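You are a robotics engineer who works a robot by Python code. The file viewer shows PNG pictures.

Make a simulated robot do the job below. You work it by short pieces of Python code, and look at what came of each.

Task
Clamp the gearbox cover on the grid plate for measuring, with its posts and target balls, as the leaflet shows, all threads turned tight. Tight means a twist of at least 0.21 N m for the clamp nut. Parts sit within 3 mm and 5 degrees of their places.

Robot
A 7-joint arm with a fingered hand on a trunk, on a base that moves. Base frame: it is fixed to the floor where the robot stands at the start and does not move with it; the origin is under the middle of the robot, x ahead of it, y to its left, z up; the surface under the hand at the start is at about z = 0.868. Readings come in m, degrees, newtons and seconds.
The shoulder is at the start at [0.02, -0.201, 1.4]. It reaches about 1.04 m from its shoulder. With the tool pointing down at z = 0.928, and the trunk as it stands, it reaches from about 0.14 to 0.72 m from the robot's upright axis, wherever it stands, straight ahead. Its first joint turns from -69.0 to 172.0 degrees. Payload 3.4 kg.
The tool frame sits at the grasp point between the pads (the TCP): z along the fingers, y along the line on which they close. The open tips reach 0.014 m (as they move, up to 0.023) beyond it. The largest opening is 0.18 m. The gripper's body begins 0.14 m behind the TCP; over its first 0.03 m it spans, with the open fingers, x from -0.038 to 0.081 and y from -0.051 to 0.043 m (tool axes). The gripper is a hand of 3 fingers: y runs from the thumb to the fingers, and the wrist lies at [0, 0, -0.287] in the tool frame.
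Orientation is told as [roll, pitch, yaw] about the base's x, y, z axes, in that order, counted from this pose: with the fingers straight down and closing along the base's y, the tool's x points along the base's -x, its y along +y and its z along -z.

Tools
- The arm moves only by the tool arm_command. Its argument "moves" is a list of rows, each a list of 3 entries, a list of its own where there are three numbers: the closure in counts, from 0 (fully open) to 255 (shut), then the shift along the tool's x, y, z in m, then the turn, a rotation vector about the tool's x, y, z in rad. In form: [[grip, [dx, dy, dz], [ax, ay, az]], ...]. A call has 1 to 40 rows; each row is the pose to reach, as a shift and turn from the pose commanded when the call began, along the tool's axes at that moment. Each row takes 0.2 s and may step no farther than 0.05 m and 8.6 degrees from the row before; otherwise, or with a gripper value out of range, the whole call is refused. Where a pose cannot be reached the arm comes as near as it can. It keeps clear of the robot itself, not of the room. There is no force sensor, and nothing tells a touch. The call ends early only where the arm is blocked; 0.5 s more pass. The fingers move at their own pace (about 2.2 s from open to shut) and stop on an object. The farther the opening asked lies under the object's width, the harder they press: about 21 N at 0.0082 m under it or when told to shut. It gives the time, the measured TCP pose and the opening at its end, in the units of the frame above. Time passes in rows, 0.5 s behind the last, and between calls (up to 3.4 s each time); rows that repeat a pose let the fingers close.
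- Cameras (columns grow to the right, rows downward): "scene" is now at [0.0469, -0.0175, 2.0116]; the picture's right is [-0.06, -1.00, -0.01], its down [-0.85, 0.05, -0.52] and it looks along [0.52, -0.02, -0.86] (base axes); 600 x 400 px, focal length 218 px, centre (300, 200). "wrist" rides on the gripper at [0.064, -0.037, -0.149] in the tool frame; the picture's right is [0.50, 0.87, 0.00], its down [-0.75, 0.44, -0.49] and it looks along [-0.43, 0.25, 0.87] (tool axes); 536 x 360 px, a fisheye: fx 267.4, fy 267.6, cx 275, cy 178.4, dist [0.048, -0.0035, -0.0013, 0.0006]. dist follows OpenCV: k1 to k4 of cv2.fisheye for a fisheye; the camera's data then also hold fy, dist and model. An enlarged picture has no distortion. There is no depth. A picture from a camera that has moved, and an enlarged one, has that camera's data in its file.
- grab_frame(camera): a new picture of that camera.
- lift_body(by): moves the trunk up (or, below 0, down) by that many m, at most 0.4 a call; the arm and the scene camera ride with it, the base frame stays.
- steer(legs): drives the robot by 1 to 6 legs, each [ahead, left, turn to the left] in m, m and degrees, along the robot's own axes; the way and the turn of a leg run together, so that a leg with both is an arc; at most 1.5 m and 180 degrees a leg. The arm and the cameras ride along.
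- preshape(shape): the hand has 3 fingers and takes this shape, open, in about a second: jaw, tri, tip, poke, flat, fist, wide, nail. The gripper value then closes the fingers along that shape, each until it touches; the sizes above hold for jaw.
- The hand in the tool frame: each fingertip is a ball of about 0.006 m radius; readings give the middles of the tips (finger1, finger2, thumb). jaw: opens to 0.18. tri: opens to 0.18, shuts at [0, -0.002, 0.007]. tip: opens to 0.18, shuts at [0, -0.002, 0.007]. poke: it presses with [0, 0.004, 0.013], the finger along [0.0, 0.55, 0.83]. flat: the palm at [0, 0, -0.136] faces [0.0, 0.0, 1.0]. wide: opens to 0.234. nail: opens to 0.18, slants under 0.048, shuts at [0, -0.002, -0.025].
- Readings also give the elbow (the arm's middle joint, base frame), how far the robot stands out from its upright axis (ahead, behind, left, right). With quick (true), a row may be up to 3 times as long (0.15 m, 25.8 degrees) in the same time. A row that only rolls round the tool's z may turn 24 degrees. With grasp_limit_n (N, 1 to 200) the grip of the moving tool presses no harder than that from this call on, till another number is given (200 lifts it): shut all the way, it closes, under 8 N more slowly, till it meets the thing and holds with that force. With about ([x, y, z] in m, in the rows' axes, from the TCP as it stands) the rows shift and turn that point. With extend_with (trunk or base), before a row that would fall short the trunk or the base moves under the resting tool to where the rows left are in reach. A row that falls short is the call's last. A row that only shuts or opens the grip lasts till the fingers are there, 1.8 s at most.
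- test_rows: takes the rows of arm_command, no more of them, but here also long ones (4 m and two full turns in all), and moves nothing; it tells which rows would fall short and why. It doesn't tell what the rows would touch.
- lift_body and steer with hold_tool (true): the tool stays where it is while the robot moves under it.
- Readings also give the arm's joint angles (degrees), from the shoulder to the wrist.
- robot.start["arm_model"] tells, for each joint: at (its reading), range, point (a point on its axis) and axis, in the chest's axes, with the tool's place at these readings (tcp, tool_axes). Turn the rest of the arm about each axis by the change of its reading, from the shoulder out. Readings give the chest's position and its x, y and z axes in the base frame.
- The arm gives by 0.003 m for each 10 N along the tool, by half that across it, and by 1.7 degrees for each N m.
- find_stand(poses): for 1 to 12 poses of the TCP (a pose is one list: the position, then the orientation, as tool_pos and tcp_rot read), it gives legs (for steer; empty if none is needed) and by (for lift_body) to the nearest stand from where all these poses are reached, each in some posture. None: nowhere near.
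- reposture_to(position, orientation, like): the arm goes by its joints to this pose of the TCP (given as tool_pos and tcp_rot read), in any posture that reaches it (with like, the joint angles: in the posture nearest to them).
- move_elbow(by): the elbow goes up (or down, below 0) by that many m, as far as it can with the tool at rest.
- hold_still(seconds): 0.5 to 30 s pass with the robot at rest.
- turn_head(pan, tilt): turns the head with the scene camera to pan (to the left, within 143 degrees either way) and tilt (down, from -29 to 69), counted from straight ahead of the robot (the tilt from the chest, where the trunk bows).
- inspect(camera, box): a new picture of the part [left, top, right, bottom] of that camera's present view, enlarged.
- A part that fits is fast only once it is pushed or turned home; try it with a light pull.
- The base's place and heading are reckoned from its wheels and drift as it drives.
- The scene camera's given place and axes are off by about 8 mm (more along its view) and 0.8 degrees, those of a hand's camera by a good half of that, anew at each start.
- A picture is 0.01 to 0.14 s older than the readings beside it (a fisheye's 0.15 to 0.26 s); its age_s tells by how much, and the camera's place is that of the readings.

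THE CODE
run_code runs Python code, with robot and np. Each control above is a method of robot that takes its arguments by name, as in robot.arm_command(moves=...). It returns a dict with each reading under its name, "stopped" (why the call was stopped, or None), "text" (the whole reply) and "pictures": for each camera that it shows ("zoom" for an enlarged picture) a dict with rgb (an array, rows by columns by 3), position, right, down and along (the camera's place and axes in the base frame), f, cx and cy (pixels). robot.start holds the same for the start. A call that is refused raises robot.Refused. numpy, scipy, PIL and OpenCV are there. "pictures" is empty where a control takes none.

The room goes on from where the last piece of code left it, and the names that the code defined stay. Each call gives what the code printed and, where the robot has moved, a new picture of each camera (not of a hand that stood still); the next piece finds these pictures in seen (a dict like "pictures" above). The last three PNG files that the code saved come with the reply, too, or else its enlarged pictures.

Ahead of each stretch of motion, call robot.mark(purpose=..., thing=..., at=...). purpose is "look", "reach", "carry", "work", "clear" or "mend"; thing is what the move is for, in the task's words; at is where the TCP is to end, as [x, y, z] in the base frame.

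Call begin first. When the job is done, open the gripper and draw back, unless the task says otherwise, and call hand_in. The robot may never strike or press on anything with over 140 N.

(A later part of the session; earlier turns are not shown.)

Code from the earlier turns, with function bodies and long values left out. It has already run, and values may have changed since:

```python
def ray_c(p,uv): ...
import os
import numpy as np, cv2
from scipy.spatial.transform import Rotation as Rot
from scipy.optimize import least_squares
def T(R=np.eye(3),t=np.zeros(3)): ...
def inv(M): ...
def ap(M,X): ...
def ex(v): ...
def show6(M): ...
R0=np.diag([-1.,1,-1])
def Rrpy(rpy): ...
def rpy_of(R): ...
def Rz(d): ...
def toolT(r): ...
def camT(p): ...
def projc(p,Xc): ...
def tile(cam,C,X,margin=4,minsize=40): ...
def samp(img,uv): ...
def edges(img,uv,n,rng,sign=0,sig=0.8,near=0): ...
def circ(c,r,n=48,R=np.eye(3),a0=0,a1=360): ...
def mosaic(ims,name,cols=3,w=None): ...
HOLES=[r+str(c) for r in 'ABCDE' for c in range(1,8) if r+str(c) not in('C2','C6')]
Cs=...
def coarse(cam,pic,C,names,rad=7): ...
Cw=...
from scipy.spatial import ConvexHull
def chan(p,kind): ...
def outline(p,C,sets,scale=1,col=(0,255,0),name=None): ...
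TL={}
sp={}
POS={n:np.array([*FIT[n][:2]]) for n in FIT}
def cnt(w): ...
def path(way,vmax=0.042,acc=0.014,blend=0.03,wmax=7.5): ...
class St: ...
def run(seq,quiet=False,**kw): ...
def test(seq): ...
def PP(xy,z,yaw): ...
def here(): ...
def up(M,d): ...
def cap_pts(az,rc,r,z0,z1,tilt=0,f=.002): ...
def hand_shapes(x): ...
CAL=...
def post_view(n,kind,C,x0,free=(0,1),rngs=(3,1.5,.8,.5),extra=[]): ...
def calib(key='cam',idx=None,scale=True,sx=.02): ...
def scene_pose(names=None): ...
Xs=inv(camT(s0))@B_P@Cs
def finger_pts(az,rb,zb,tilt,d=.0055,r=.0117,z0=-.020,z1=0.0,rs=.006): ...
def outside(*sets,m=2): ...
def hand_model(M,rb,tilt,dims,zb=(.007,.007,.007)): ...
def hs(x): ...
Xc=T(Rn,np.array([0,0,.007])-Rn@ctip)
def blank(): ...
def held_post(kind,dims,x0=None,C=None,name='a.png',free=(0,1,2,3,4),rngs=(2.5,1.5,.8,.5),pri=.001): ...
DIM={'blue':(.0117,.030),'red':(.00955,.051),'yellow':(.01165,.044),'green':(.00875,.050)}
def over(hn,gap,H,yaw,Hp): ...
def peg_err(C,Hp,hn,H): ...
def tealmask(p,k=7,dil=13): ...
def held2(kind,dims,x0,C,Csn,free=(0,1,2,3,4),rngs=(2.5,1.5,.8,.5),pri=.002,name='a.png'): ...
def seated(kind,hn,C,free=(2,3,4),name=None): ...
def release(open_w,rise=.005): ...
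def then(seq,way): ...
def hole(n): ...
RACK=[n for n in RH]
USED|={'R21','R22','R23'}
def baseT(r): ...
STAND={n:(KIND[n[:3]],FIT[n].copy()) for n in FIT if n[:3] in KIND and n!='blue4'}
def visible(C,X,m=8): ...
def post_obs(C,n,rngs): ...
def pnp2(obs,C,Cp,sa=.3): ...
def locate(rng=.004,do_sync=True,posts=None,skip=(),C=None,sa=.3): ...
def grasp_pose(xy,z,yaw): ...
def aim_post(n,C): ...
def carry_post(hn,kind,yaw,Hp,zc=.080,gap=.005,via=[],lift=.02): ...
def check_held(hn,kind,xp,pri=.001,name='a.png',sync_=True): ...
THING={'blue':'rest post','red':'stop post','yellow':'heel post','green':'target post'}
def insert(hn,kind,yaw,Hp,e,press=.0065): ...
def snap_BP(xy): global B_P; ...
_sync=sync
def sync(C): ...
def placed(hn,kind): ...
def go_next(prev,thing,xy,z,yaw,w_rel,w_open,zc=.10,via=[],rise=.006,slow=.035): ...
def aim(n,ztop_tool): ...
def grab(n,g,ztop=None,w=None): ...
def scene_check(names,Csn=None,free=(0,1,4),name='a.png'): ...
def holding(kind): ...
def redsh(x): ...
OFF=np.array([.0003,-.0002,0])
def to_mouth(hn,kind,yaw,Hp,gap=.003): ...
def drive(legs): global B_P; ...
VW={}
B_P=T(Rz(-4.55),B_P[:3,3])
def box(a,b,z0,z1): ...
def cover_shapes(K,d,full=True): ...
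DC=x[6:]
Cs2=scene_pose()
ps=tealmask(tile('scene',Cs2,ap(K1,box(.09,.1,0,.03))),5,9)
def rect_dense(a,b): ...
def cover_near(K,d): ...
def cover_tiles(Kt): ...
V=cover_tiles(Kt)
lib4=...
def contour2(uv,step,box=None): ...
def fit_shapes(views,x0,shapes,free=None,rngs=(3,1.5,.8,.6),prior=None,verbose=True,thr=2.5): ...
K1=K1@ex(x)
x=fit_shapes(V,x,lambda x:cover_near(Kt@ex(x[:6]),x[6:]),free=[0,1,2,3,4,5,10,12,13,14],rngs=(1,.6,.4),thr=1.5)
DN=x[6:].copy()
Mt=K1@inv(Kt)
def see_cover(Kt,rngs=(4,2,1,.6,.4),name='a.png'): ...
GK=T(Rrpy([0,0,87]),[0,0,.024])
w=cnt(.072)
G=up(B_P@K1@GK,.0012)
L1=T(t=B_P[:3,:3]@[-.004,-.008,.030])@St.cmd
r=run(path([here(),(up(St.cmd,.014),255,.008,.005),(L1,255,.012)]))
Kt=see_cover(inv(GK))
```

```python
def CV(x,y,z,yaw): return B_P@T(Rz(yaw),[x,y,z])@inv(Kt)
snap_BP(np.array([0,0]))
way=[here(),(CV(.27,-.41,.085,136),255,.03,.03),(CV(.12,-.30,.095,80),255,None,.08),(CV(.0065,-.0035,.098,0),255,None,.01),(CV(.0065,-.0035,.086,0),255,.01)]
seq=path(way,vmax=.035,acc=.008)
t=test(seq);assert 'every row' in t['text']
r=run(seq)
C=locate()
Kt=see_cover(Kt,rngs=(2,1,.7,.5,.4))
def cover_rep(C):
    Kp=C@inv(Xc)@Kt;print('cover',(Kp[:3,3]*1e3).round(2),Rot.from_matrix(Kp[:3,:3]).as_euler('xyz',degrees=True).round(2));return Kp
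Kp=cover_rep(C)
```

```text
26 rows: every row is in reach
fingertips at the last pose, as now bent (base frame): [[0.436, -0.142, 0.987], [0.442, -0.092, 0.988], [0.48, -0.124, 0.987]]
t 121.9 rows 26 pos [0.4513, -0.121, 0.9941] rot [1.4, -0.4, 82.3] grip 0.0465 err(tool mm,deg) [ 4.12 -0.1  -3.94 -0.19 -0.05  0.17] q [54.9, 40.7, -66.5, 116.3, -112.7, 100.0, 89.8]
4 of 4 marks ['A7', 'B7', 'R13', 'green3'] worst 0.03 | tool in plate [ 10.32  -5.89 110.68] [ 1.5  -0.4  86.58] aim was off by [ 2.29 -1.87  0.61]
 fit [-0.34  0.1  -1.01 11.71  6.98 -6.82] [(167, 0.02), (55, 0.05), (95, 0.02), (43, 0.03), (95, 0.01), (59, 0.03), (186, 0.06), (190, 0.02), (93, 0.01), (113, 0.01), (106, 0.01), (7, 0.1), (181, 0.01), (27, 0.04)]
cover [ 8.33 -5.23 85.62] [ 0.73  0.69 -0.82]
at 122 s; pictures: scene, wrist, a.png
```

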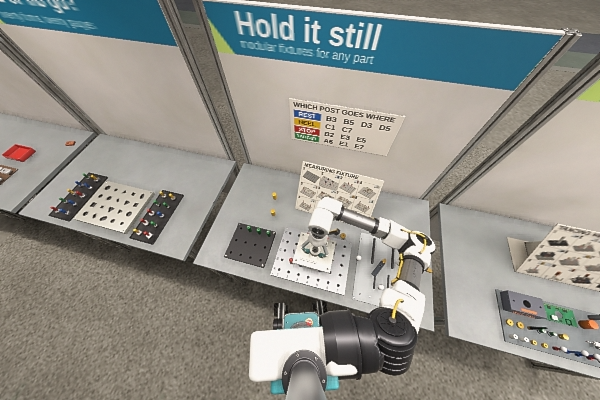

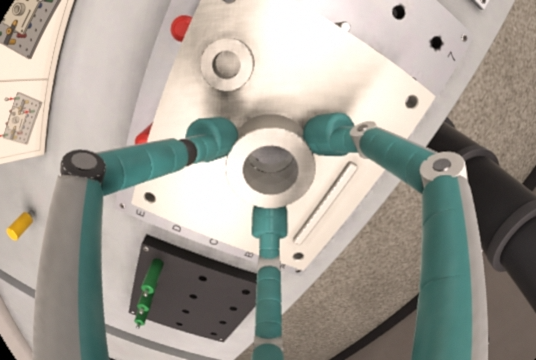

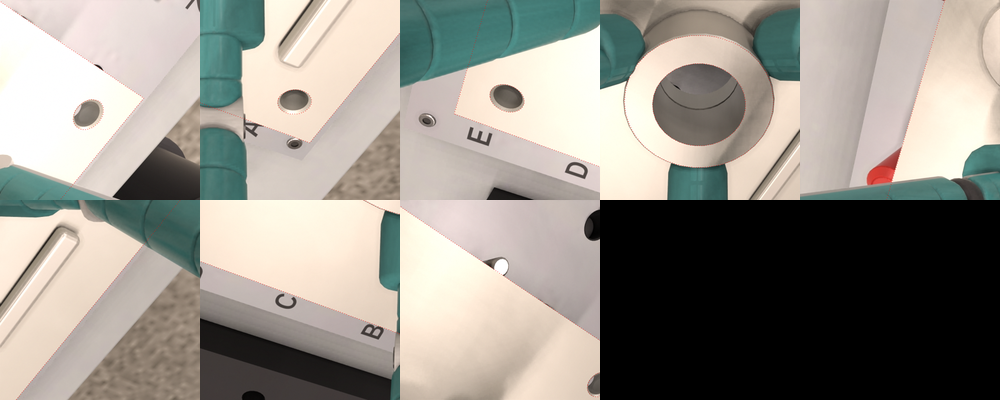

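```python
def cover_scene(Kp,name=None):
    Csn=scene_pose();p=tealmask(tile('scene',Csn,ap(Kp,box(.085,.095,0,.0))),5,9)
    x=fit_shapes([(p,Csn)],np.zeros(6),lambda x:[cover_shapes(Kp@ex(x),DC)[i] for i in(0,2,3,4,5)],free=[0,1,5],rngs=(1.5,.8,.6),thr=1.5)
    if name: outline(p,Csn,cover_shapes(Kp@ex(x),DC),scale=1.2,col=(255,0,0),name=name)
cover_scene(Kp)
r=run(path([here(),(CV(.0075,-.003,.074,0),255,.008,.004),(CV(.0075,-.003,.052,0),255,.008)]))
C=locate();Kt=see_cover(Kt,rngs=(2,1,.7,.5,.4),name=None);Kp=cover_rep(C);cover_scene(Kp,'a.png')
```

```text
scene 18 0.11 [-4.12  1.72  0.45  0.05 -0.01 -0.  ]
 fit [0.08 0.07 0.   0.   0.   0.22] [(614, 0.05), (34, 0.16), (33, 0.17), (31, 0.17), (31, 0.26)]
t 123.4 rows 5 pos [0.4521, -0.1191, 0.9596] rot [0.9, 0.4, 82.6] grip 0.0465 err(tool mm,deg) [ 4.7  -1.9  -3.01 -0.13  0.1   0.26] q [52.7, 39.9, -68.8, 114.3, -116.7, 97.6, 88.6]
Traceback (most recent call last):
  File "code76", line 8, in <module>
    C=locate();Kt=see_cover(Kt,rngs=(2,1,.7,.5,.4),name=None);Kp=cover_rep(C);cover_scene(Kp,'a.png')
  File "code39", line 29, in locate
    obs=[(hole(o[0]),o[1],o[0]) for o in grid_obs('wrist',C,names,rng=rng if it==0 else .0015,group=2)]
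                                         ~~~~~~~~^^^^^^^^^^^^^^^^^^^^^^^^^^^^^^^^^^^^^^^^^^^^^^^^^^^^^
  File "code9", line 112, in grid_obs
    f=fit_hole(p,C,hole(n),rng=rng)
numpy._core._exceptions._ArrayMemoryError: Unable to allocate 86.4 GiB for an array with shape (72, 80499122, 2) and data type float64
at 123 s; pictures: scene, wrist, 1051_zoom.png, 1052_zoom.png, 1053_zoom.png
```

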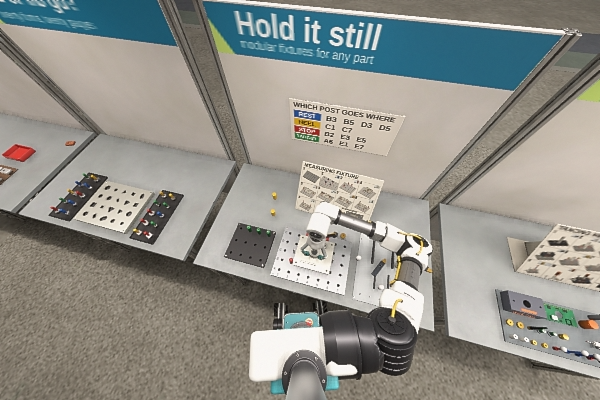

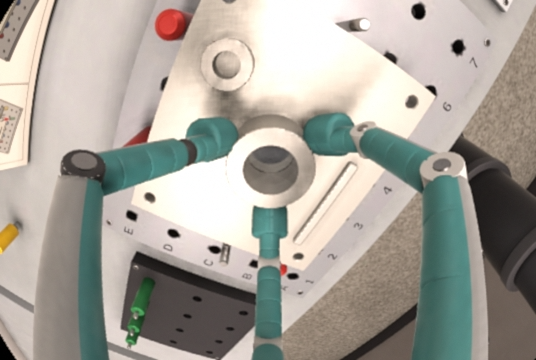

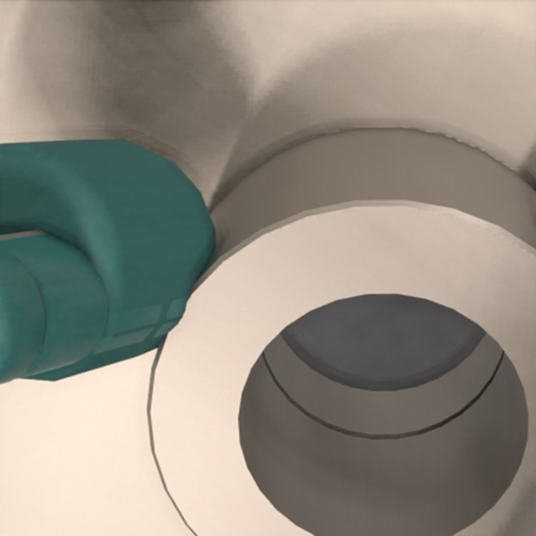

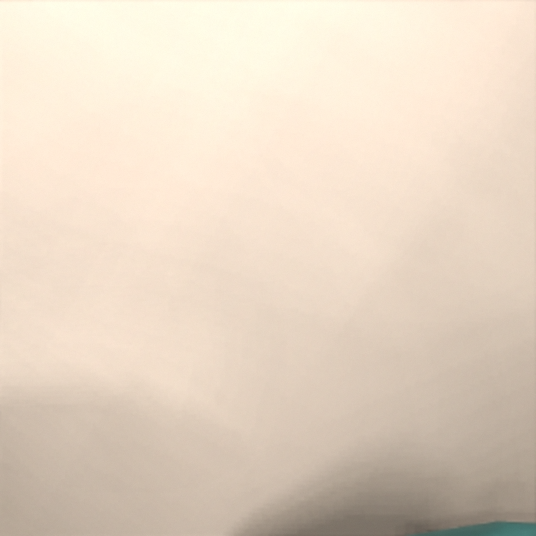

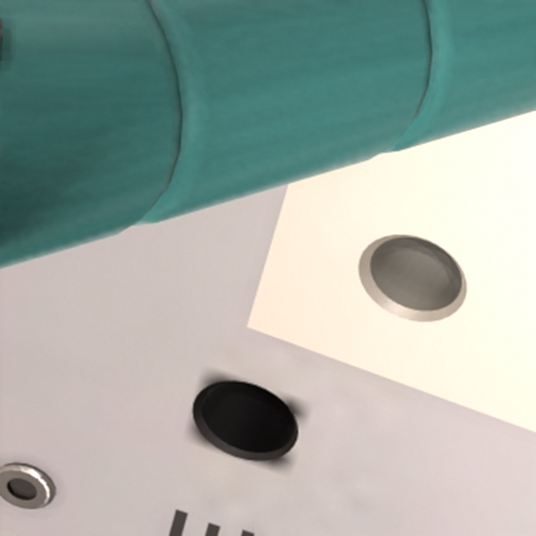

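```python
src=open('lib.py').read();i=src.index('def fit_hole');f=src[i:].replace("c[:2]=s.x[:2];r=s.x[2]","if abs(s.x[2]-r0)>.002 or np.hypot(*(s.x[:2]-c[:2]))>.008: return None\n        c[:2]=s.x[:2];r=s.x[2]")
exec(f)
USED|={'B4','C3','C4','C5','D4'}
for n in['B3','B5','D3','D5']: STAND.pop(n,None)
C=locate();Kt=see_cover(Kt,rngs=(2,1,.7,.5,.4),name=None);Kp=cover_rep(C);cover_scene(Kp,'a.png')
```

```text
9 of 9 marks  worst 0.12 | tool in plate [10.11 -3.5  76.36] [ 0.83  0.37 87.11] aim was off by [ 0.91 -0.19 -0.73]
 fit [-0.07  0.06 -0.06  3.49  1.48  0.05] [(166, 0.03), (55, 0.04), (95, 0.03), (44, 0.03), (96, 0.04), (56, 0.04), (174, 0.08), (190, 0.02), (80, 0.01), (113, 0.01), (106, 0.01), (6, 0.09), (177, 0.01), (27, 0.02)]
cover [ 8.32 -3.16 51.21] [ 0.13  0.14 -0.3 ]
scene 20 0.13 [-5.04  1.83 -0.45  0.04  0.01 -0.02]
 fit [-0.11 -0.27  0.    0.    0.   -0.2 ] [(630, 0.05), (35, 0.12), (34, 0.06), (32, 0.23), (31, 0.14)]
at 123 s; pictures: a.png
```

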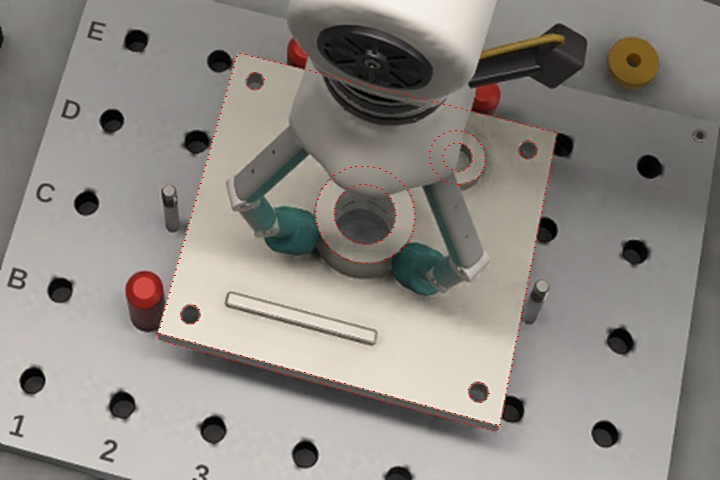

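```python
r=run([(CV(.0097,-.001,.0485,0),255),(CV(.0103,.0003,.046,0),255),(CV(.0103,.0003,.0428,0),255)])
C=locate(do_sync=False);Kt=see_cover(Kt,rngs=(2,1,.7,.5,.4),name=None);Kp=cover_rep(C);cover_scene(Kp,'a.png')
```

```text
t 124.9 rows 3 pos [0.4541, -0.1143, 0.9523] rot [0.8, 0.4, 82.7] grip 0.0464 err(tool mm,deg) [ 3.32 -1.53 -4.1  -0.12 -0.09  0.15] q [52.4, 39.3, -69.1, 113.2, -117.4, 97.0, 88.1]
10 of 10 marks  worst 0.08 | tool in plate [11.99 -0.11 69.18] [ 0.8   0.34 87.16] aim [12.03  0.02 67.95]
 fit [ 0.05  0.02  0.03 -3.25 -2.94 -1.98] [(166, 0.02), (56, 0.04), (95, 0.03), (47, 0.04), (95, 0.03), (55, 0.04), (175, 0.08), (190, 0.02), (88, 0.02), (99, 0.01), (105, 0.02), (7, 0.09), (179, 0.01), (25, 0.03)]
cover [10.26  0.26 44.07] [-0.03 -0.06 -0.36]
scene 20 0.1 [-4.9   1.67 -0.55  0.03  0.01 -0.01]
 fit [ 0.01 -0.06  0.    0.    0.   -0.42] [(635, 0.05), (35, 0.08), (34, 0.12), (32, 0.18), (31, 0.15)]
at 125 s; pictures: scene, wrist, a.png
```

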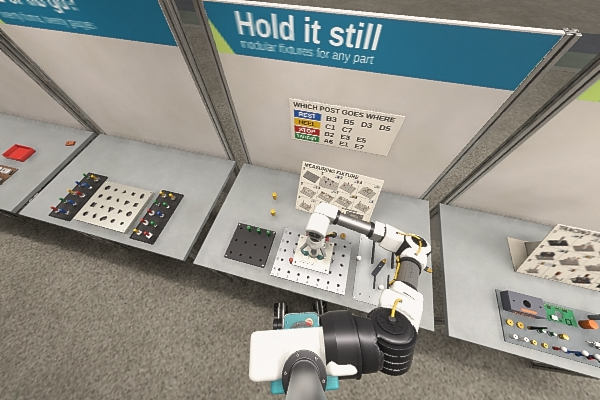

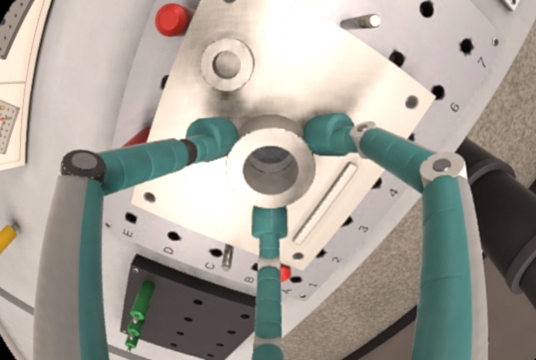

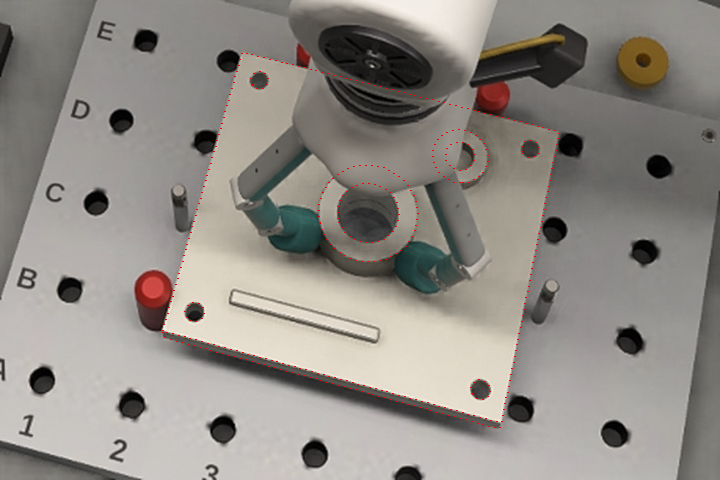

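```python
G=PP([.02,.01],.135,80)
robot.mark(purpose='clear',thing='gearbox cover',at=G[:3,3].tolist())
s=[(up(St.cmd,.001),cnt(.072))]
s=[(St.cmd,cnt(.072))]
r=run(then(s,[(up(St.cmd,.035),cnt(.072),.015,.015),(G,cnt(.072),None)]))
C=locate();Kt=see_cover(inv(C@inv(Xc))@Kp,rngs=(2,1,.7,.5,.4),name=None);Kp=cover_rep(C)
robot.mark(purpose='reach',thing='heel post',at=PP(POS['yel2'],.03,0)[:3,3].tolist())
r=drive([[0.056,0.268,0]])
def relocate():
    global B_P,Cs2
    pic=robot.grab_frame(camera='scene')['pictures']['scene'];names=[n for n in HOLES if n not in USED]
    Ct,b=coarse('scene',pic,inv(B_P)@camT(pic)@Xs,names);B_P=B_P@T(t=b[1])
    Cs2=scene_pose();Bn=camT(pic)@Xs@inv(Cs2);yaw=rpy_of(Bn[:3,:3]@R0)[2];print('yaw',yaw,'shift',(Bn[:3,3]-B_P[:3,3])*1e3,b[1])
    B_P=T(Rz(yaw),B_P[:3,3])
relocate();blank()
```

```text
t 127.8 rows 7 pos [0.4638, -0.1074, 1.0206] rot [0.1, -0.3, 75.4] grip 0.0716 err(tool mm,deg) [ 5.15 -3.53 -5.36 -0.1  -0.3   0.05] q [59.2, 38.4, -67.0, 115.3, -110.8, 102.0, 98.3]
11 of 11 marks  worst 0.05 | tool in plate [ 19.54   8.83 134.4 ] [ 0.13 -0.26 79.95] aim was off by [-0.46 -1.17 -0.6 ]
 fit [ 0.04  0.01  0.   -0.52  1.07 -0.15] [(176, 0.01), (64, 0.03), (171, 0.02), (50, 0.05), (151, 0.01), (70, 0.01), (121, 0.02), (60, 0.02), (293, 0.05), (195, 0.02), (105, 0.01), (73, 0.01), (128, 0.01), (160, 0.01)]
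cover [10.3   0.26 44.07] [-0.06  0.   -0.37]
None 130.4 [0.0544, 0.1574, 14.2] [0.4515, 0.1768, 1.0189] [0.2, -0.1, 75.6] [ 6.35 -0.31 -3.66 -0.2  -0.1   0.45]
scene 11 0.12 [ 2.94 -0.17 -0.81  0.   -0.09 -0.02]
yaw -4.616654494324125 shift [-0.4268  1.307  -0.3994] [ 0.    -0.004  0.   ]
at 130 s; pictures: scene, wrist, a.png
```

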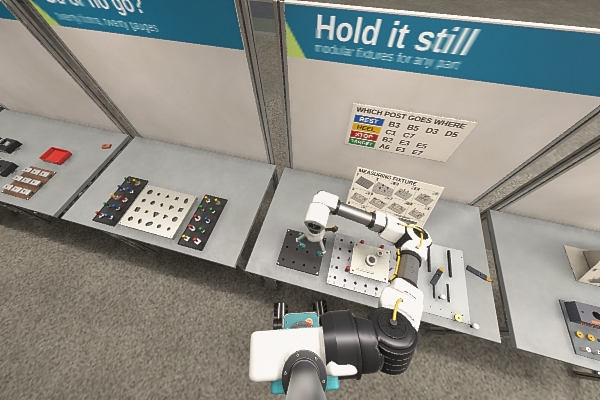

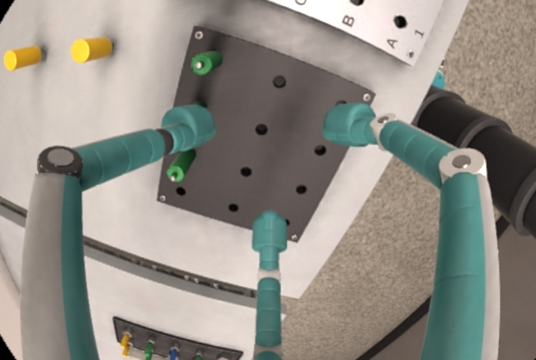

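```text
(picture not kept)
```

```python
C=locate(posts=False,sa=.6,rng=.005)
for n in['yel1','yel2','green1','green3']:
    kind=STAND[n][0];ex_=[(TL[n,'scene'],Cs)]+([(TL[n,'wrist'],Cw)] if 'yel' in n else [])
    x,p,sh=post_view(n,kind,C,STAND[n][1],free=range(5),extra=ex_,rngs=(2,1,.5));STAND[n]=(kind,x);POS[n]=x[:2]
def hover_to(thing,xy,z,yaw,w,zc,via=[],prev=None,w_rel=None,rise=.006):
    "from a release (prev) or from free air to a point straight above the next part"
    seq=[];M0_=St.cmd;way=[]
    if prev:
        seq=release(w_rel,rise);M0_=seq[-1][0];dz=max(.03,PP([0,0],zc,0)[2,3]-M0_[2,3])
        robot.mark(purpose='clear',thing=prev,at=up(M0_,dz)[:3,3].tolist());run(seq,quiet=True)
        way=[(up(M0_,min(.025,dz/2)),cnt(w_rel),.02,0),(up(M0_,dz),cnt(w_rel),None,.04)]
    snap_BP(np.array(xy));G=grasp_pose(xy,z,yaw)
    way+=via+([(grasp_pose(xy,zc,yaw),cnt(w),None,.04)] if zc>z+.008 else [])+[(G,cnt(w),None)]
    robot.mark(purpose='reach',thing=thing,at=G[:3,3].tolist())
    return run(path([here()]+way))
r=hover_to('heel post',POS['yel2'],.075,70,.042,.10)
C=locate(posts=True);x=aim_post('yel2',C);blank()
```

```text
only 0 landmarks
Traceback (most recent call last):
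  File "code80", line 5, in <module>
    x,p,sh=post_view(n,kind,C,STAND[n][1],free=range(5),extra=ex_,rngs=(2,1,.5));STAND[n]=(kind,x);POS[n]=x[:2]
           ~~~~~~~~~^^^^^^^^^^^^^^^^^^^^^^^^^^^^^^^^^^^^^^^^^^^^^^^^^^^^^^^^^^^^
  File "code23", line 6, in post_view
    X=rev(x0[:2],[(x0[2]+.004,x0[3]-.015),(x0[2]+.004,x0[4]+.003)],12);p=tile('wrist',C,X)
                                                                         ~~~~^^^^^^^^^^^^^
TypeError: 'NoneType' object is not subscriptable
at 130 s; pictures: 1166_zoom.png, 1167_zoom.png, 1168_zoom.png
```

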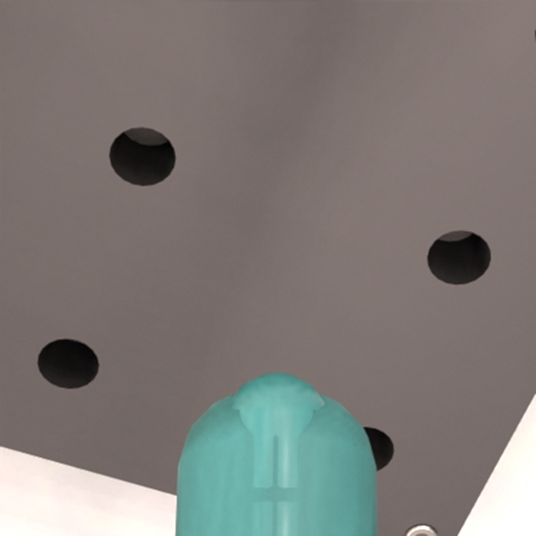

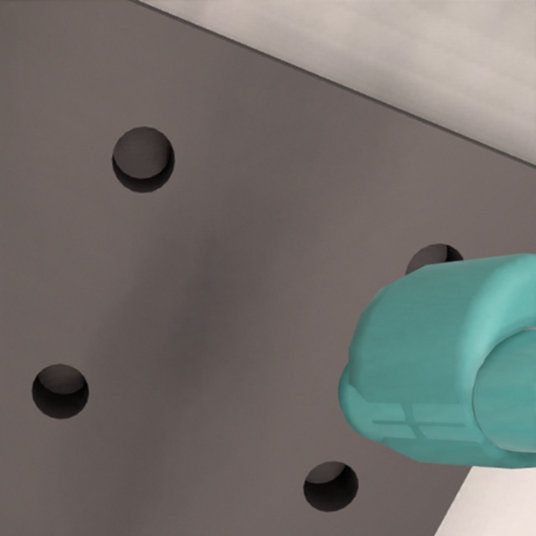

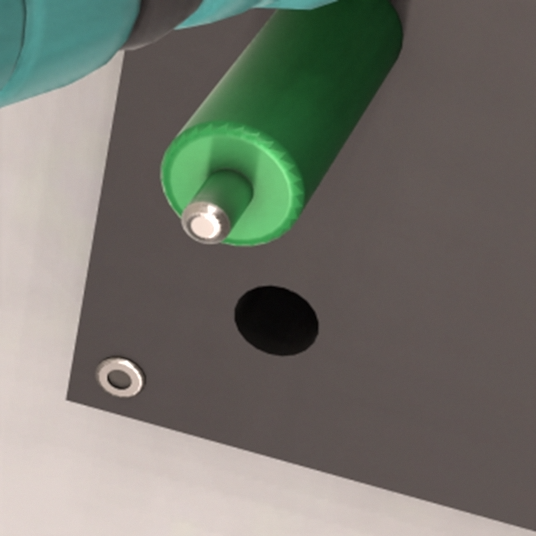

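```python
def locate_wide():
    pic=robot.grab_frame(camera='wrist')['pictures']['wrist'];C0=inv(B_P)@St.cmd@Xc
    names=[n for n in HOLES+RACK if n not in USED and visible(C0,hole(n)) and np.linalg.norm(hole(n)-C0[:3,3])<.42]
    Ct,b=coarse('wrist',pic,C0,names);print(b);return locate(C=Ct,sa=.6,posts=False)
C=locate_wide()
for n in['yel1','yel2','green1','green3']:
    kind=STAND[n][0];ex_=[(TL[n,'scene'],Cs)]+([(TL[n,'wrist'],Cw)] if 'yel' in n else [])
    x,p,sh=post_view(n,kind,C,STAND[n][1],free=range(5),extra=ex_,rngs=(2,1,.5));STAND[n]=(kind,x);POS[n]=x[:2]
def hover_to(thing,xy,z,yaw,w,zc,via=[],prev=None,w_rel=None,rise=.006):
    "from a release (prev) or from free air to a point straight above the next part"
    seq=[];M0_=St.cmd;way=[]
    if prev:
        seq=release(w_rel,rise);M0_=seq[-1][0];dz=max(.03,PP([0,0],zc,0)[2,3]-M0_[2,3])
        robot.mark(purpose='clear',thing=prev,at=up(M0_,dz)[:3,3].tolist());run(seq,quiet=True)
        way=[(up(M0_,min(.025,dz/2)),cnt(w_rel),.02,0),(up(M0_,dz),cnt(w_rel),None,.04)]
    snap_BP(np.array(xy));G=grasp_pose(xy,z,yaw)
    way+=via+([(grasp_pose(xy,zc,yaw),cnt(w),None,.04)] if zc>z+.008 else [])+[(G,cnt(w),None)]
    robot.mark(purpose='reach',thing=thing,at=G[:3,3].tolist())
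    return run(path([here()]+way))
blank()
r=hover_to('heel post',POS['yel2'],.070,70,.042,.10)
C=locate(posts=True);x=aim_post('yel2',C)
```

```text
(np.float64(396.4009826318886), array([-0.004,  0.008,  0.   ]))
8 of 8 marks  worst 0.05 | tool in plate [-11.09 286.43 135.55] [ 0.08 -0.06 80.03] aim was off by [ 1.21 -9.35  1.14]
 fit [299.22 303.84  11.66  -6.93  37.22] [(282, 0.07), (167, 0.07), (275, 0.08)]
 fit [190.42 276.52  11.77  -6.98  37.01] [(236, 0.06), (168, 0.07), (275, 0.16)]
 fit [ 60.01 367.38   8.87  -0.92  48.2 ] [(160, 0.05), (155, 0.15)]
 fit [ 59.83 257.38   8.89  -0.4   48.99] [(152, 0.05), (150, 0.06)]
t 133.1 rows 9 pos [0.6522, 0.1481, 0.9524] rot [0.2, -0.2, 64.7] grip 0.0421 err(tool mm,deg) [ 8.58 -3.34 -2.71 -0.2  -0.2   0.68] q [60.9, 34.9, -65.5, 78.1, -114.5, 91.1, 77.0]
8 of 9 marks  worst 0.07 | tool in plate [190.22 275.22  69.13] [ 0.18 -0.19 69.32] aim was off by [-0.11 -1.65 -0.87]
 fit [190.36 276.56  11.77  -6.98  37.01] [(200, 0.08)]
post in tool [-1.19  0.25 32.13]
at 133 s; pictures: scene, wrist, a.png
```

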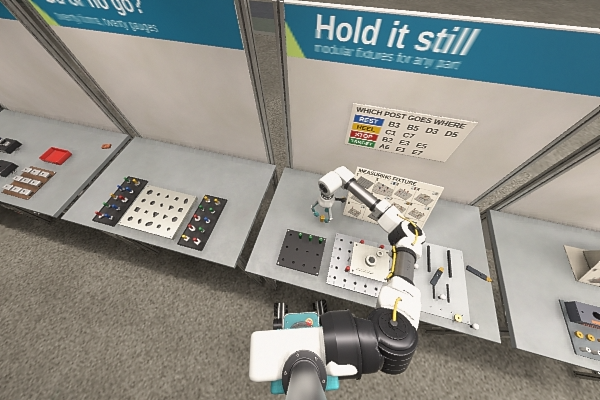

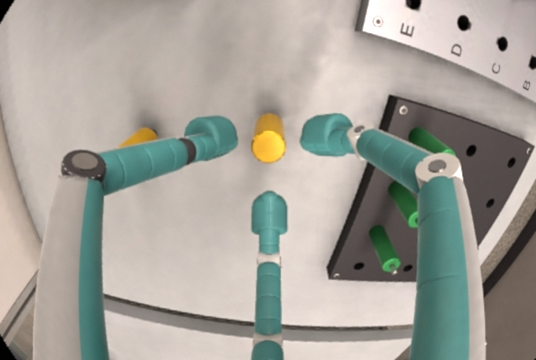

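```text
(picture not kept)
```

```python
def rebase(C):
    "take the kept command back to the readings (it drifts when the base settles after a drive)"
    e=rpy_of(toolT(St.r)[:3,:3])[2]-rpy_of(St.cmd[:3,:3])[2];e=(e+180)%360-180
    St.cmd=T(Rz(e)@St.cmd[:3,:3],np.array(St.r['tool_pos'])-[0,0,.0015]);St.cal0=len(CAL)-1;CAL[-1]['cmd']=St.cmd.copy();sync(C)
rebase(C)
DIM['yellow']=(.0118,.0439)
def down_on(n,xy,z,yaw,w):
    G=grasp_pose(xy,z,yaw);robot.mark(purpose='reach',thing=THING[STAND[n][0]],at=G[:3,3].tolist())
    return run(path([here(),(G,cnt(w),.018)]))
r=down_on('yel2',x[:2],.030,68,.040)
g,C=aim('yel2',-.007)
x,p,sh=post_view('yel2','yellow',C,STAND['yel2'][1],free=(2,3,4),rngs=(1,.5))
```

```text
tool in plate [190.22 275.22  69.13] [ 0.18 -0.19 69.32] aim was off by [-0.21  9.21 -1.21]
t 134.4 rows 4 pos [0.6502, 0.1507, 0.914] rot [0.0, 0.0, 63.4] grip 0.0409 err(tool mm,deg) [ 0.16  2.37 -2.23  0.    0.   -0.02] q [58.4, 33.5, -66.6, 75.3, -116.5, 87.6, 77.5]
7 of 9 marks ['D1', 'R01', 'R02', 'R12', 'R13', 'R20', 'yel2'] worst 0.08 | tool in plate [188.93 278.    31.64] [ 0.11  0.1  68.3 ] aim was off by [-1.36  1.1   1.64]
 fit [190.42 276.48  11.77  -6.98  37.01] [(206, 0.07)]
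post in tool [ 0.87 -1.94 -5.37]
held top [ 0.96 -2.09 -5.62] tilt [0. 0.] at tips [ 0.96 -2.09  7.  ] peg end [ 0.96 -2.09 52.78]
 fit [190.42 276.52  11.9   -6.77  36.76] [(207, 0.05)]
at 134 s; pictures: scene, wrist, a.png
```

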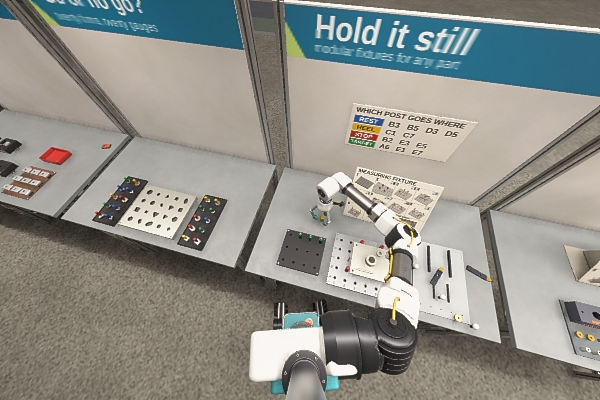

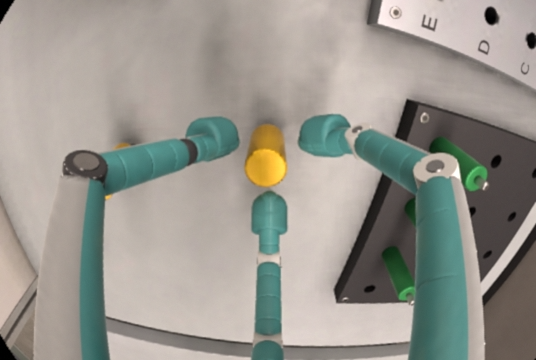

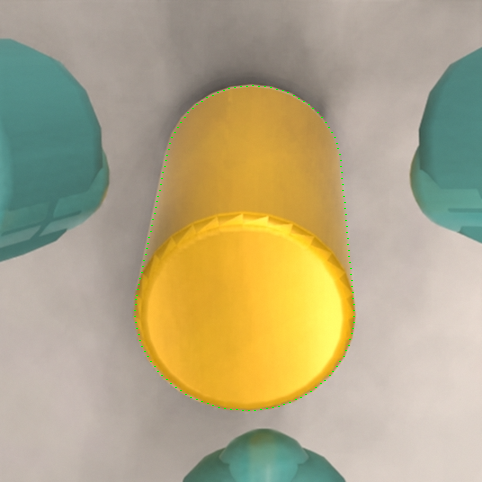

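```python
DIM['yellow']=(.01185,.0437)
Hp,xp=grab('yel2',g)
assert holding('yellow') and abs(xp[3:]).max()<.1
r=carry_post('C1','yellow',62,Hp,zc=.04,lift=.015)
C,Hp,xp,e=check_held('C1','yellow',xp);os.remove('b.png')
```

```text
t 135.6 rows 2 pos [0.6524, 0.15, 0.9133] rot [-0.1, 0.0, 63.4] grip 0.0279 err(tool mm,deg) [-0.86  1.99 -1.53  0.1  -0.   -0.02] q [58.4, 33.6, -66.5, 75.1, -116.5, 87.5, 77.2]
held top [-0.15 -0.67 -7.76] tilt [0.67 0.2 ] at tips [-0.1  -0.85  7.  ] peg end [ 0.05 -1.36 50.44]
tip radius 15.2 z 0.0051
t 138.5 rows 12 pos [0.4529, 0.0382, 0.9395] rot [0.6, 0.0, 57.7] grip 0.0274 err(tool mm,deg) [-0.34  0.45 -3.91  0.07  0.2  -0.32] q [45.6, 60.2, -64.5, 119.1, -114.5, 87.6, 100.8]
12 of 12 marks  worst 0.09 | tool in plate [  0.85 148.92  57.32] [ 0.75 -0.03 62.21] aim was off by [ 1.58 -1.33  1.87]
held top [ 0.01 -1.11 -7.72] tilt [0.46 0.16] at tips [ 0.06 -1.23  7.  ] peg end [ 0.18 -1.58 50.48]
peg end vs hole [ 1.6  -1.64  6.83] post rpy [ 0.29  0.13 62.21] top z 65.03
at 138 s; pictures: scene, wrist, a.png
```

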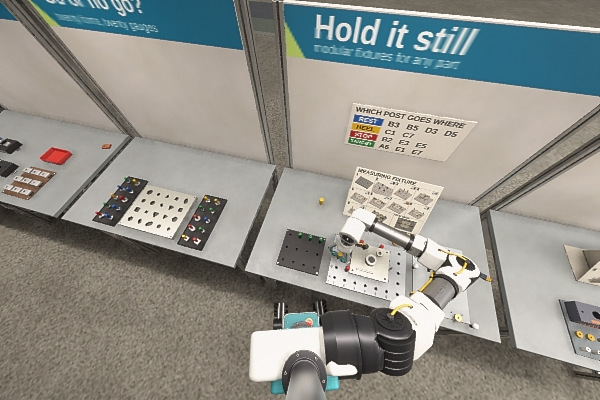

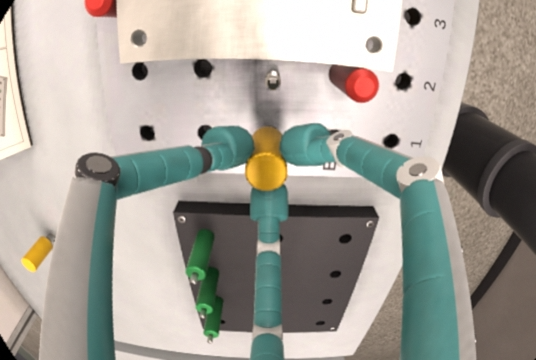

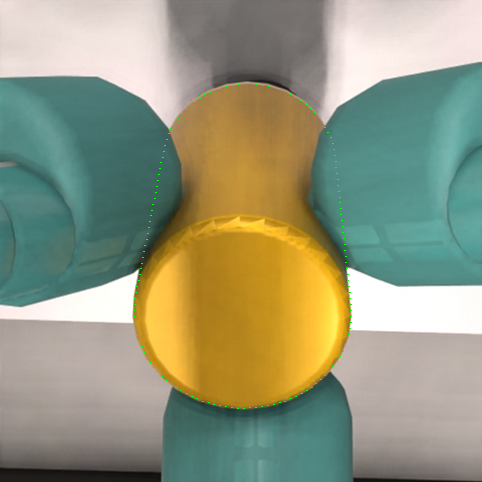

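```python
r=to_mouth('C1','yellow',62,Hp,.0035)
C,Hp,xp,e=check_held('C1','yellow',xp)
assert np.hypot(*e[:2])<.002
r=insert('C1','yellow',62,Hp,e,press=.006)
C,Hp,xp,e=check_held('C1','yellow',xp,sync_=False)
```

```text
t 139.0 rows 1 pos [0.4519, 0.0395, 0.936] rot [0.6, 0.0, 57.7] grip 0.0271 err(tool mm,deg) [-0.3  -0.45 -3.75 -0.14  0.17 -0.32] q [45.3, 59.8, -64.7, 119.0, -115.1, 87.4, 101.1]
12 of 12 marks  worst 0.13 | tool in plate [ -0.13 150.14  53.06] [ 0.67 -0.05 62.22] aim was off by [ 0.89 -0.44 -0.93]
held top [-0.11 -1.21 -7.7 ] tilt [0.39 0.17] at tips [-0.07 -1.31  7.  ] peg end [ 0.07 -1.6  50.5 ]
peg end vs hole [ 0.76 -0.34  2.54] post rpy [ 0.28  0.12 62.22] top z 60.74
t 140.7 rows 7 pos [0.4507, 0.0397, 0.9193] rot [0.5, -0.2, 57.7] grip 0.0278 err(tool mm,deg) [  0.01  -0.37 -10.1   -0.11  -0.03  -0.32] q [43.9, 59.1, -65.5, 117.8, -116.9, 85.9, 100.9]
11 of 11 marks  worst 0.07 | tool in plate [ -1.89 151.22  35.79] [ 0.54 -0.08 62.2 ] aim [ -1.15 150.52  30.01]
held top [-0.2  -1.75 -8.15] tilt [0.83 0.48] at tips [-0.07 -1.97  7.  ] peg end [ 0.29 -2.59 50.04]
peg end vs hole [ -0.12   0.04 -14.27] post rpy [-0.29  0.41 62.21] top z 43.92
at 141 s; pictures: scene, wrist, a.png
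```

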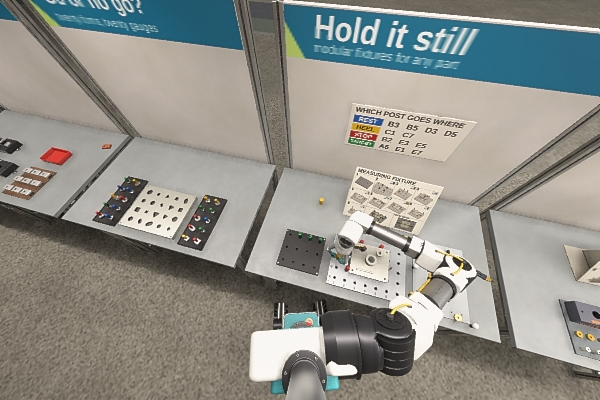

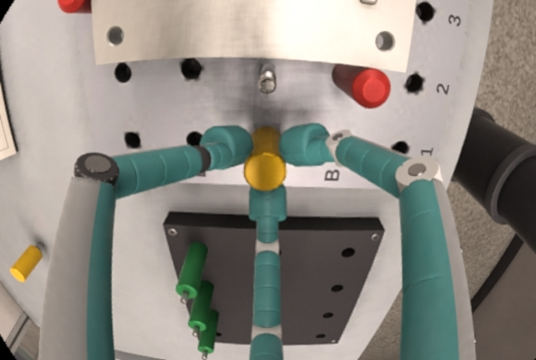

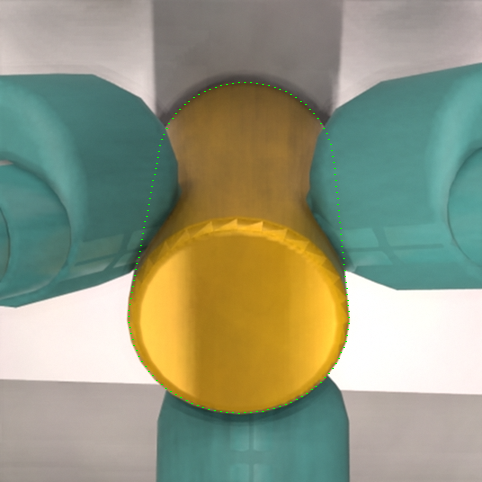

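```python
placed('C1','yellow')
t=test(path([here(),(PP(hole('C1'),.1,70),200,None),(PP(POS['yel1'],.1,80),200,None),(PP(POS['yel1'],.027,80),200,None)]));assert 'every row' in t['text']
r=hover_to('heel post',POS['yel1'],.068,80,.042,.10,prev='heel post',w_rel=.040)
Hq,xq=held_post('yellow',DIM['yellow'],[0,0,.031,0,0],free=(0,1,2),pri=.002,rngs=(6,4,2,1,.5))
assert np.hypot(*xq[:2])<.008
G=St.cmd@T(t=[xq[0]-OFF[0],xq[1]-OFF[1],xq[2]+.007])
r=run(path([here(),(G,cnt(.040),.018)]))
Hq,xq=held_post('yellow',DIM['yellow'],[0,0,-.007,0,0],free=(0,1,2),pri=.004,rngs=(4,2,1,.5))
```

```text
15 rows: every row is in reach
fingertips at the last pose, as now bent (base frame): [[0.752, 0.16, 0.904], [0.758, 0.185, 0.904], [0.778, 0.166, 0.904]]
t 145.4 rows 14 pos [0.7618, 0.1699, 0.9506] rot [0.1, -0.1, 75.5] grip 0.0433 err(tool mm,deg) [-2.19  3.14 -2.47 -0.1  -0.1  -0.12] q [68.3, 21.3, -65.2, 44.9, -115.7, 86.5, 48.5]
held top [ 1.18  0.64 30.08] tilt [0. 0.] at tips [1.18 0.64 7.  ] peg end [ 1.18  0.64 88.28]
t 146.8 rows 4 pos [0.7628, 0.1689, 0.9125] rot [0.1, -0.2, 75.4] grip 0.0395 err(tool mm,deg) [-2.35  1.08 -1.45 -0.1  -0.2  -0.02] q [66.2, 19.8, -65.7, 41.3, -116.4, 82.8, 46.9]
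held top [ 0.68  0.33 -7.55] tilt [0. 0.] at tips [0.68 0.33 7.  ] peg end [ 0.68  0.33 50.65]
at 147 s; pictures: scene, wrist, a.png
```

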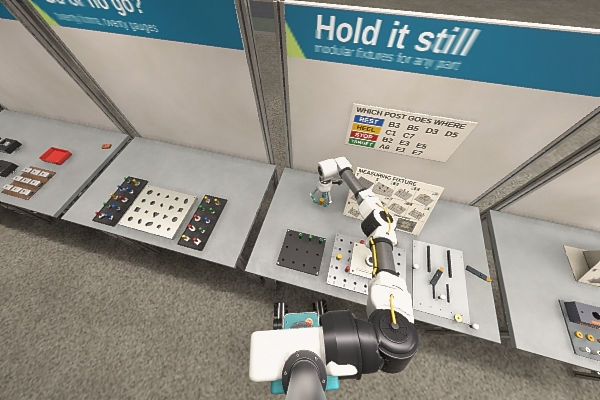

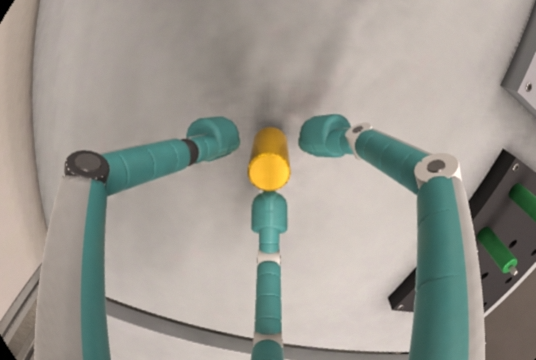

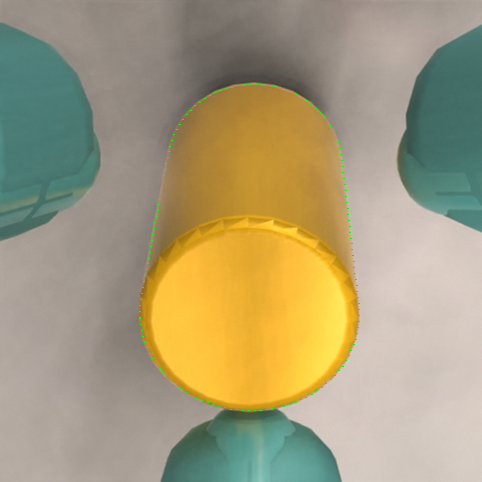

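```python
Hp,xp=grab('yel1',xq[:3])
assert holding('yellow') and abs(xp[3:]).max()<.1
snap_BP(hole('C7')[:2])
r=carry_post('C7','yellow',112,Hp,zc=.088,lift=.015,via=[(PP([.18,.2],.14,92),255,None,.08)])
C,Hp,xp,e=check_held('C7','yellow',xp);os.remove('b.png')
```

```text
t 148.3 rows 2 pos [0.7627, 0.1689, 0.9124] rot [0.1, -0.2, 75.4] grip 0.0253 err(tool mm,deg) [-2.71  0.64 -1.35 -0.1  -0.2  -0.02] q [66.1, 19.8, -65.7, 41.4, -116.3, 82.8, 46.9]
held top [ 0.75  0.08 -8.16] tilt [ 1.5  -0.02] at tips [ 0.75 -0.32  6.99] peg end [ 0.73 -1.45 50.02]
tip radius 14.5 z 0.006
t 153.7 rows 22 pos [0.428, -0.2588, 0.9364] rot [1.6, 0.0, 107.3] grip 0.0246 err(tool mm,deg) [ 0.13 -1.   -2.19 -0.1  -0.02  0.08] q [42.0, 101.2, -77.1, 111.5, -95.2, 56.6, 9.7]
9 of 9 marks  worst 0.22 | tool in plate [  -2.16 -148.7    53.21] [  1.75   0.16 111.87] aim was off by [-1.75  0.66 -1.83]
held top [ 0.67 -1.24 -7.98] tilt [ 0.39 -0.03] at tips [ 0.66 -1.34  7.  ] peg end [ 0.64 -1.63 50.22]
peg end vs hole [-1.78  0.61  2.97] post rpy [  1.36   0.14 111.87] top z 61.15
at 154 s; pictures: scene, wrist, a.png
```

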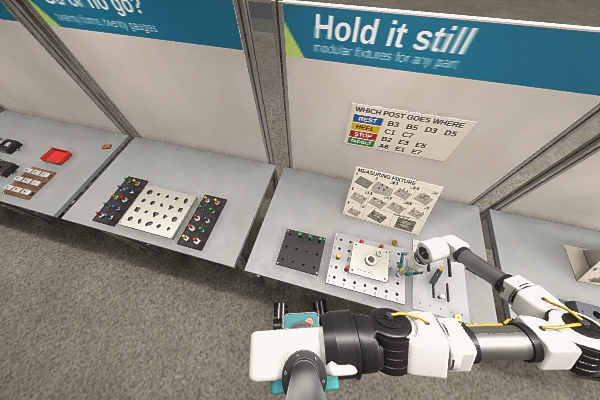

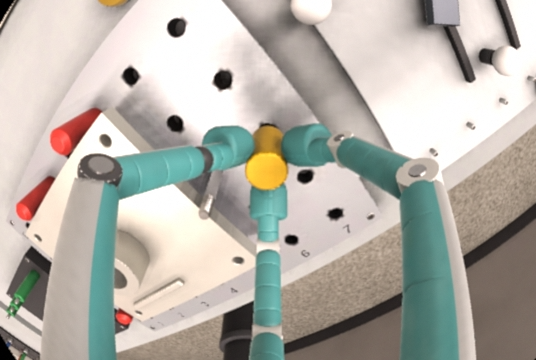

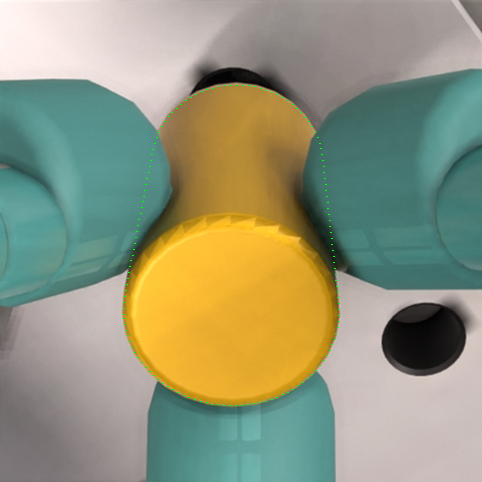

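```python
r=insert('C7','yellow',112,Hp,e,press=.0065)
C,Hp,xp,e=check_held('C7','yellow',xp,sync_=False)
# strap model from the stored views
def strap_pts(d):
    tail,nb,tip,hw,tw,t,tt=d[:7]
    body=np.array([[x,y,z] for x in(-tail,nb) for y in(-hw,hw) for z in(0,-t)])
    nose=np.array([[nb,y,z] for y in(-hw,hw) for z in(0,-t)]+[[tip,y,z] for y in(-tw,tw) for z in(-tt,-t)])
    return body,nose
def strap_frame(s):
    o=sp[s,'hole'];ux=(sp[s,'n1']+sp[s,'n2']-sp[s,'t1']-sp[s,'t2']);ux/=np.linalg.norm(ux);vy=np.cross([0,0,1],ux);vy/=np.linalg.norm(vy)
    return T(np.c_[ux,vy,np.cross(ux,vy)],o)
S1,S2=strap_frame('s1'),strap_frame('s2')
print(ap(inv(S1),[sp['s1',k] for k in('t1','t2','n1','n2','e1','e2')]).round(4))
def strap_shapes(S,d):
    body,nose=strap_pts(d);B=ap(S,body);N=ap(S,nose)
    return [(B,'gray',outside(N,m=3)),(N,'yellow'),(ap(S,circ([0,0,0],d[7],40)),'col')]
DS=np.array([.062,.030,.050,.012,.005,.010,.001,.0048])
x=fit_shapes(VW['strap1']+VW['strap2'][:0],np.r_[np.zeros(6),DS],lambda x:strap_shapes(S1@ex(x[:6]),x[6:]),rngs=(2,1.2,.8,.5),thr=1.5);S1=S1@ex(x[:6])
x2=fit_shapes(VW['strap2'],np.r_[np.zeros(6),x[6:]],lambda x:strap_shapes(S2@ex(x[:6]),x[6:]),rngs=(2,1.2,.8,.5),thr=1.5);S2=S2@ex(x2[:6]);DS=x2[6:]
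for S in(S1,S2): print(S[:3,3]*1e3,Rot.from_matrix(S[:3,:3]).as_euler('xyz',degrees=True))
p,c=VW['strap2'][-1];outline(p,c,strap_shapes(S2,DS),scale=1.5,name='b.png')
```

```text
t 155.5 rows 7 pos [0.4271, -0.2583, 0.9183] rot [0.2, 0.4, 107.2] grip 0.0252 err(tool mm,deg) [-1.96 -0.07 -8.05  0.19  0.37  0.19] q [40.8, 100.1, -78.7, 110.5, -96.9, 52.6, 10.5]
8 of 8 marks  worst 0.24 | tool in plate [  -1.53 -149.1    35.2 ] [  0.42   0.23 111.86] aim [  -1.44 -149.87   29.23]
held top [ 1.07 -1.31 -8.73] tilt [0.2  0.01] at tips [ 1.07 -1.37  7.  ] peg end [ 1.08 -1.51 49.47]
peg end vs hole [  0.01   0.13 -14.27] post rpy [  0.23   0.25 111.86] top z 43.92
[[-0.0615  0.0117  0.0003]
 [-0.0614 -0.0123  0.0001]
 [ 0.0303  0.0113  0.0003]
 [ 0.0303 -0.0118  0.0002]
 [ 0.0518  0.0052 -0.0013]
 [ 0.0518 -0.0048 -0.0004]]
 fit [ 0.27  0.35 -0.42  3.05  0.78 -0.97 62.1  30.39 51.84 11.89  4.45 10.24  0.04  4.92] [(393, 0.06), (120, 0.21), (49, 0.35), (421, 0.01), (176, 0.09), (57, 0.05)]
 fit [ -0.55   0.41   0.   -12.52  -0.11  -2.84  60.89  31.22  52.73  11.8    4.71   9.8    0.82   5.34] [(299, 0.17), (84, 0.05), (55, 0.18), (387, 0.03), (122, 0.12), (62, 0.16), (239, 0.05), (29, 0.15), (46, 0.43), (332, 0.28), (174, 0.07), (66, 0.19)]
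[ 105.075  -547.0949  -12.0747] [   0.1747    0.2484 -111.0745]
[  43.6923 -338.4768    1.2981] [ -0.7342   5.8933 -29.4921]
at 155 s; pictures: scene, wrist, a.png, b.png
```

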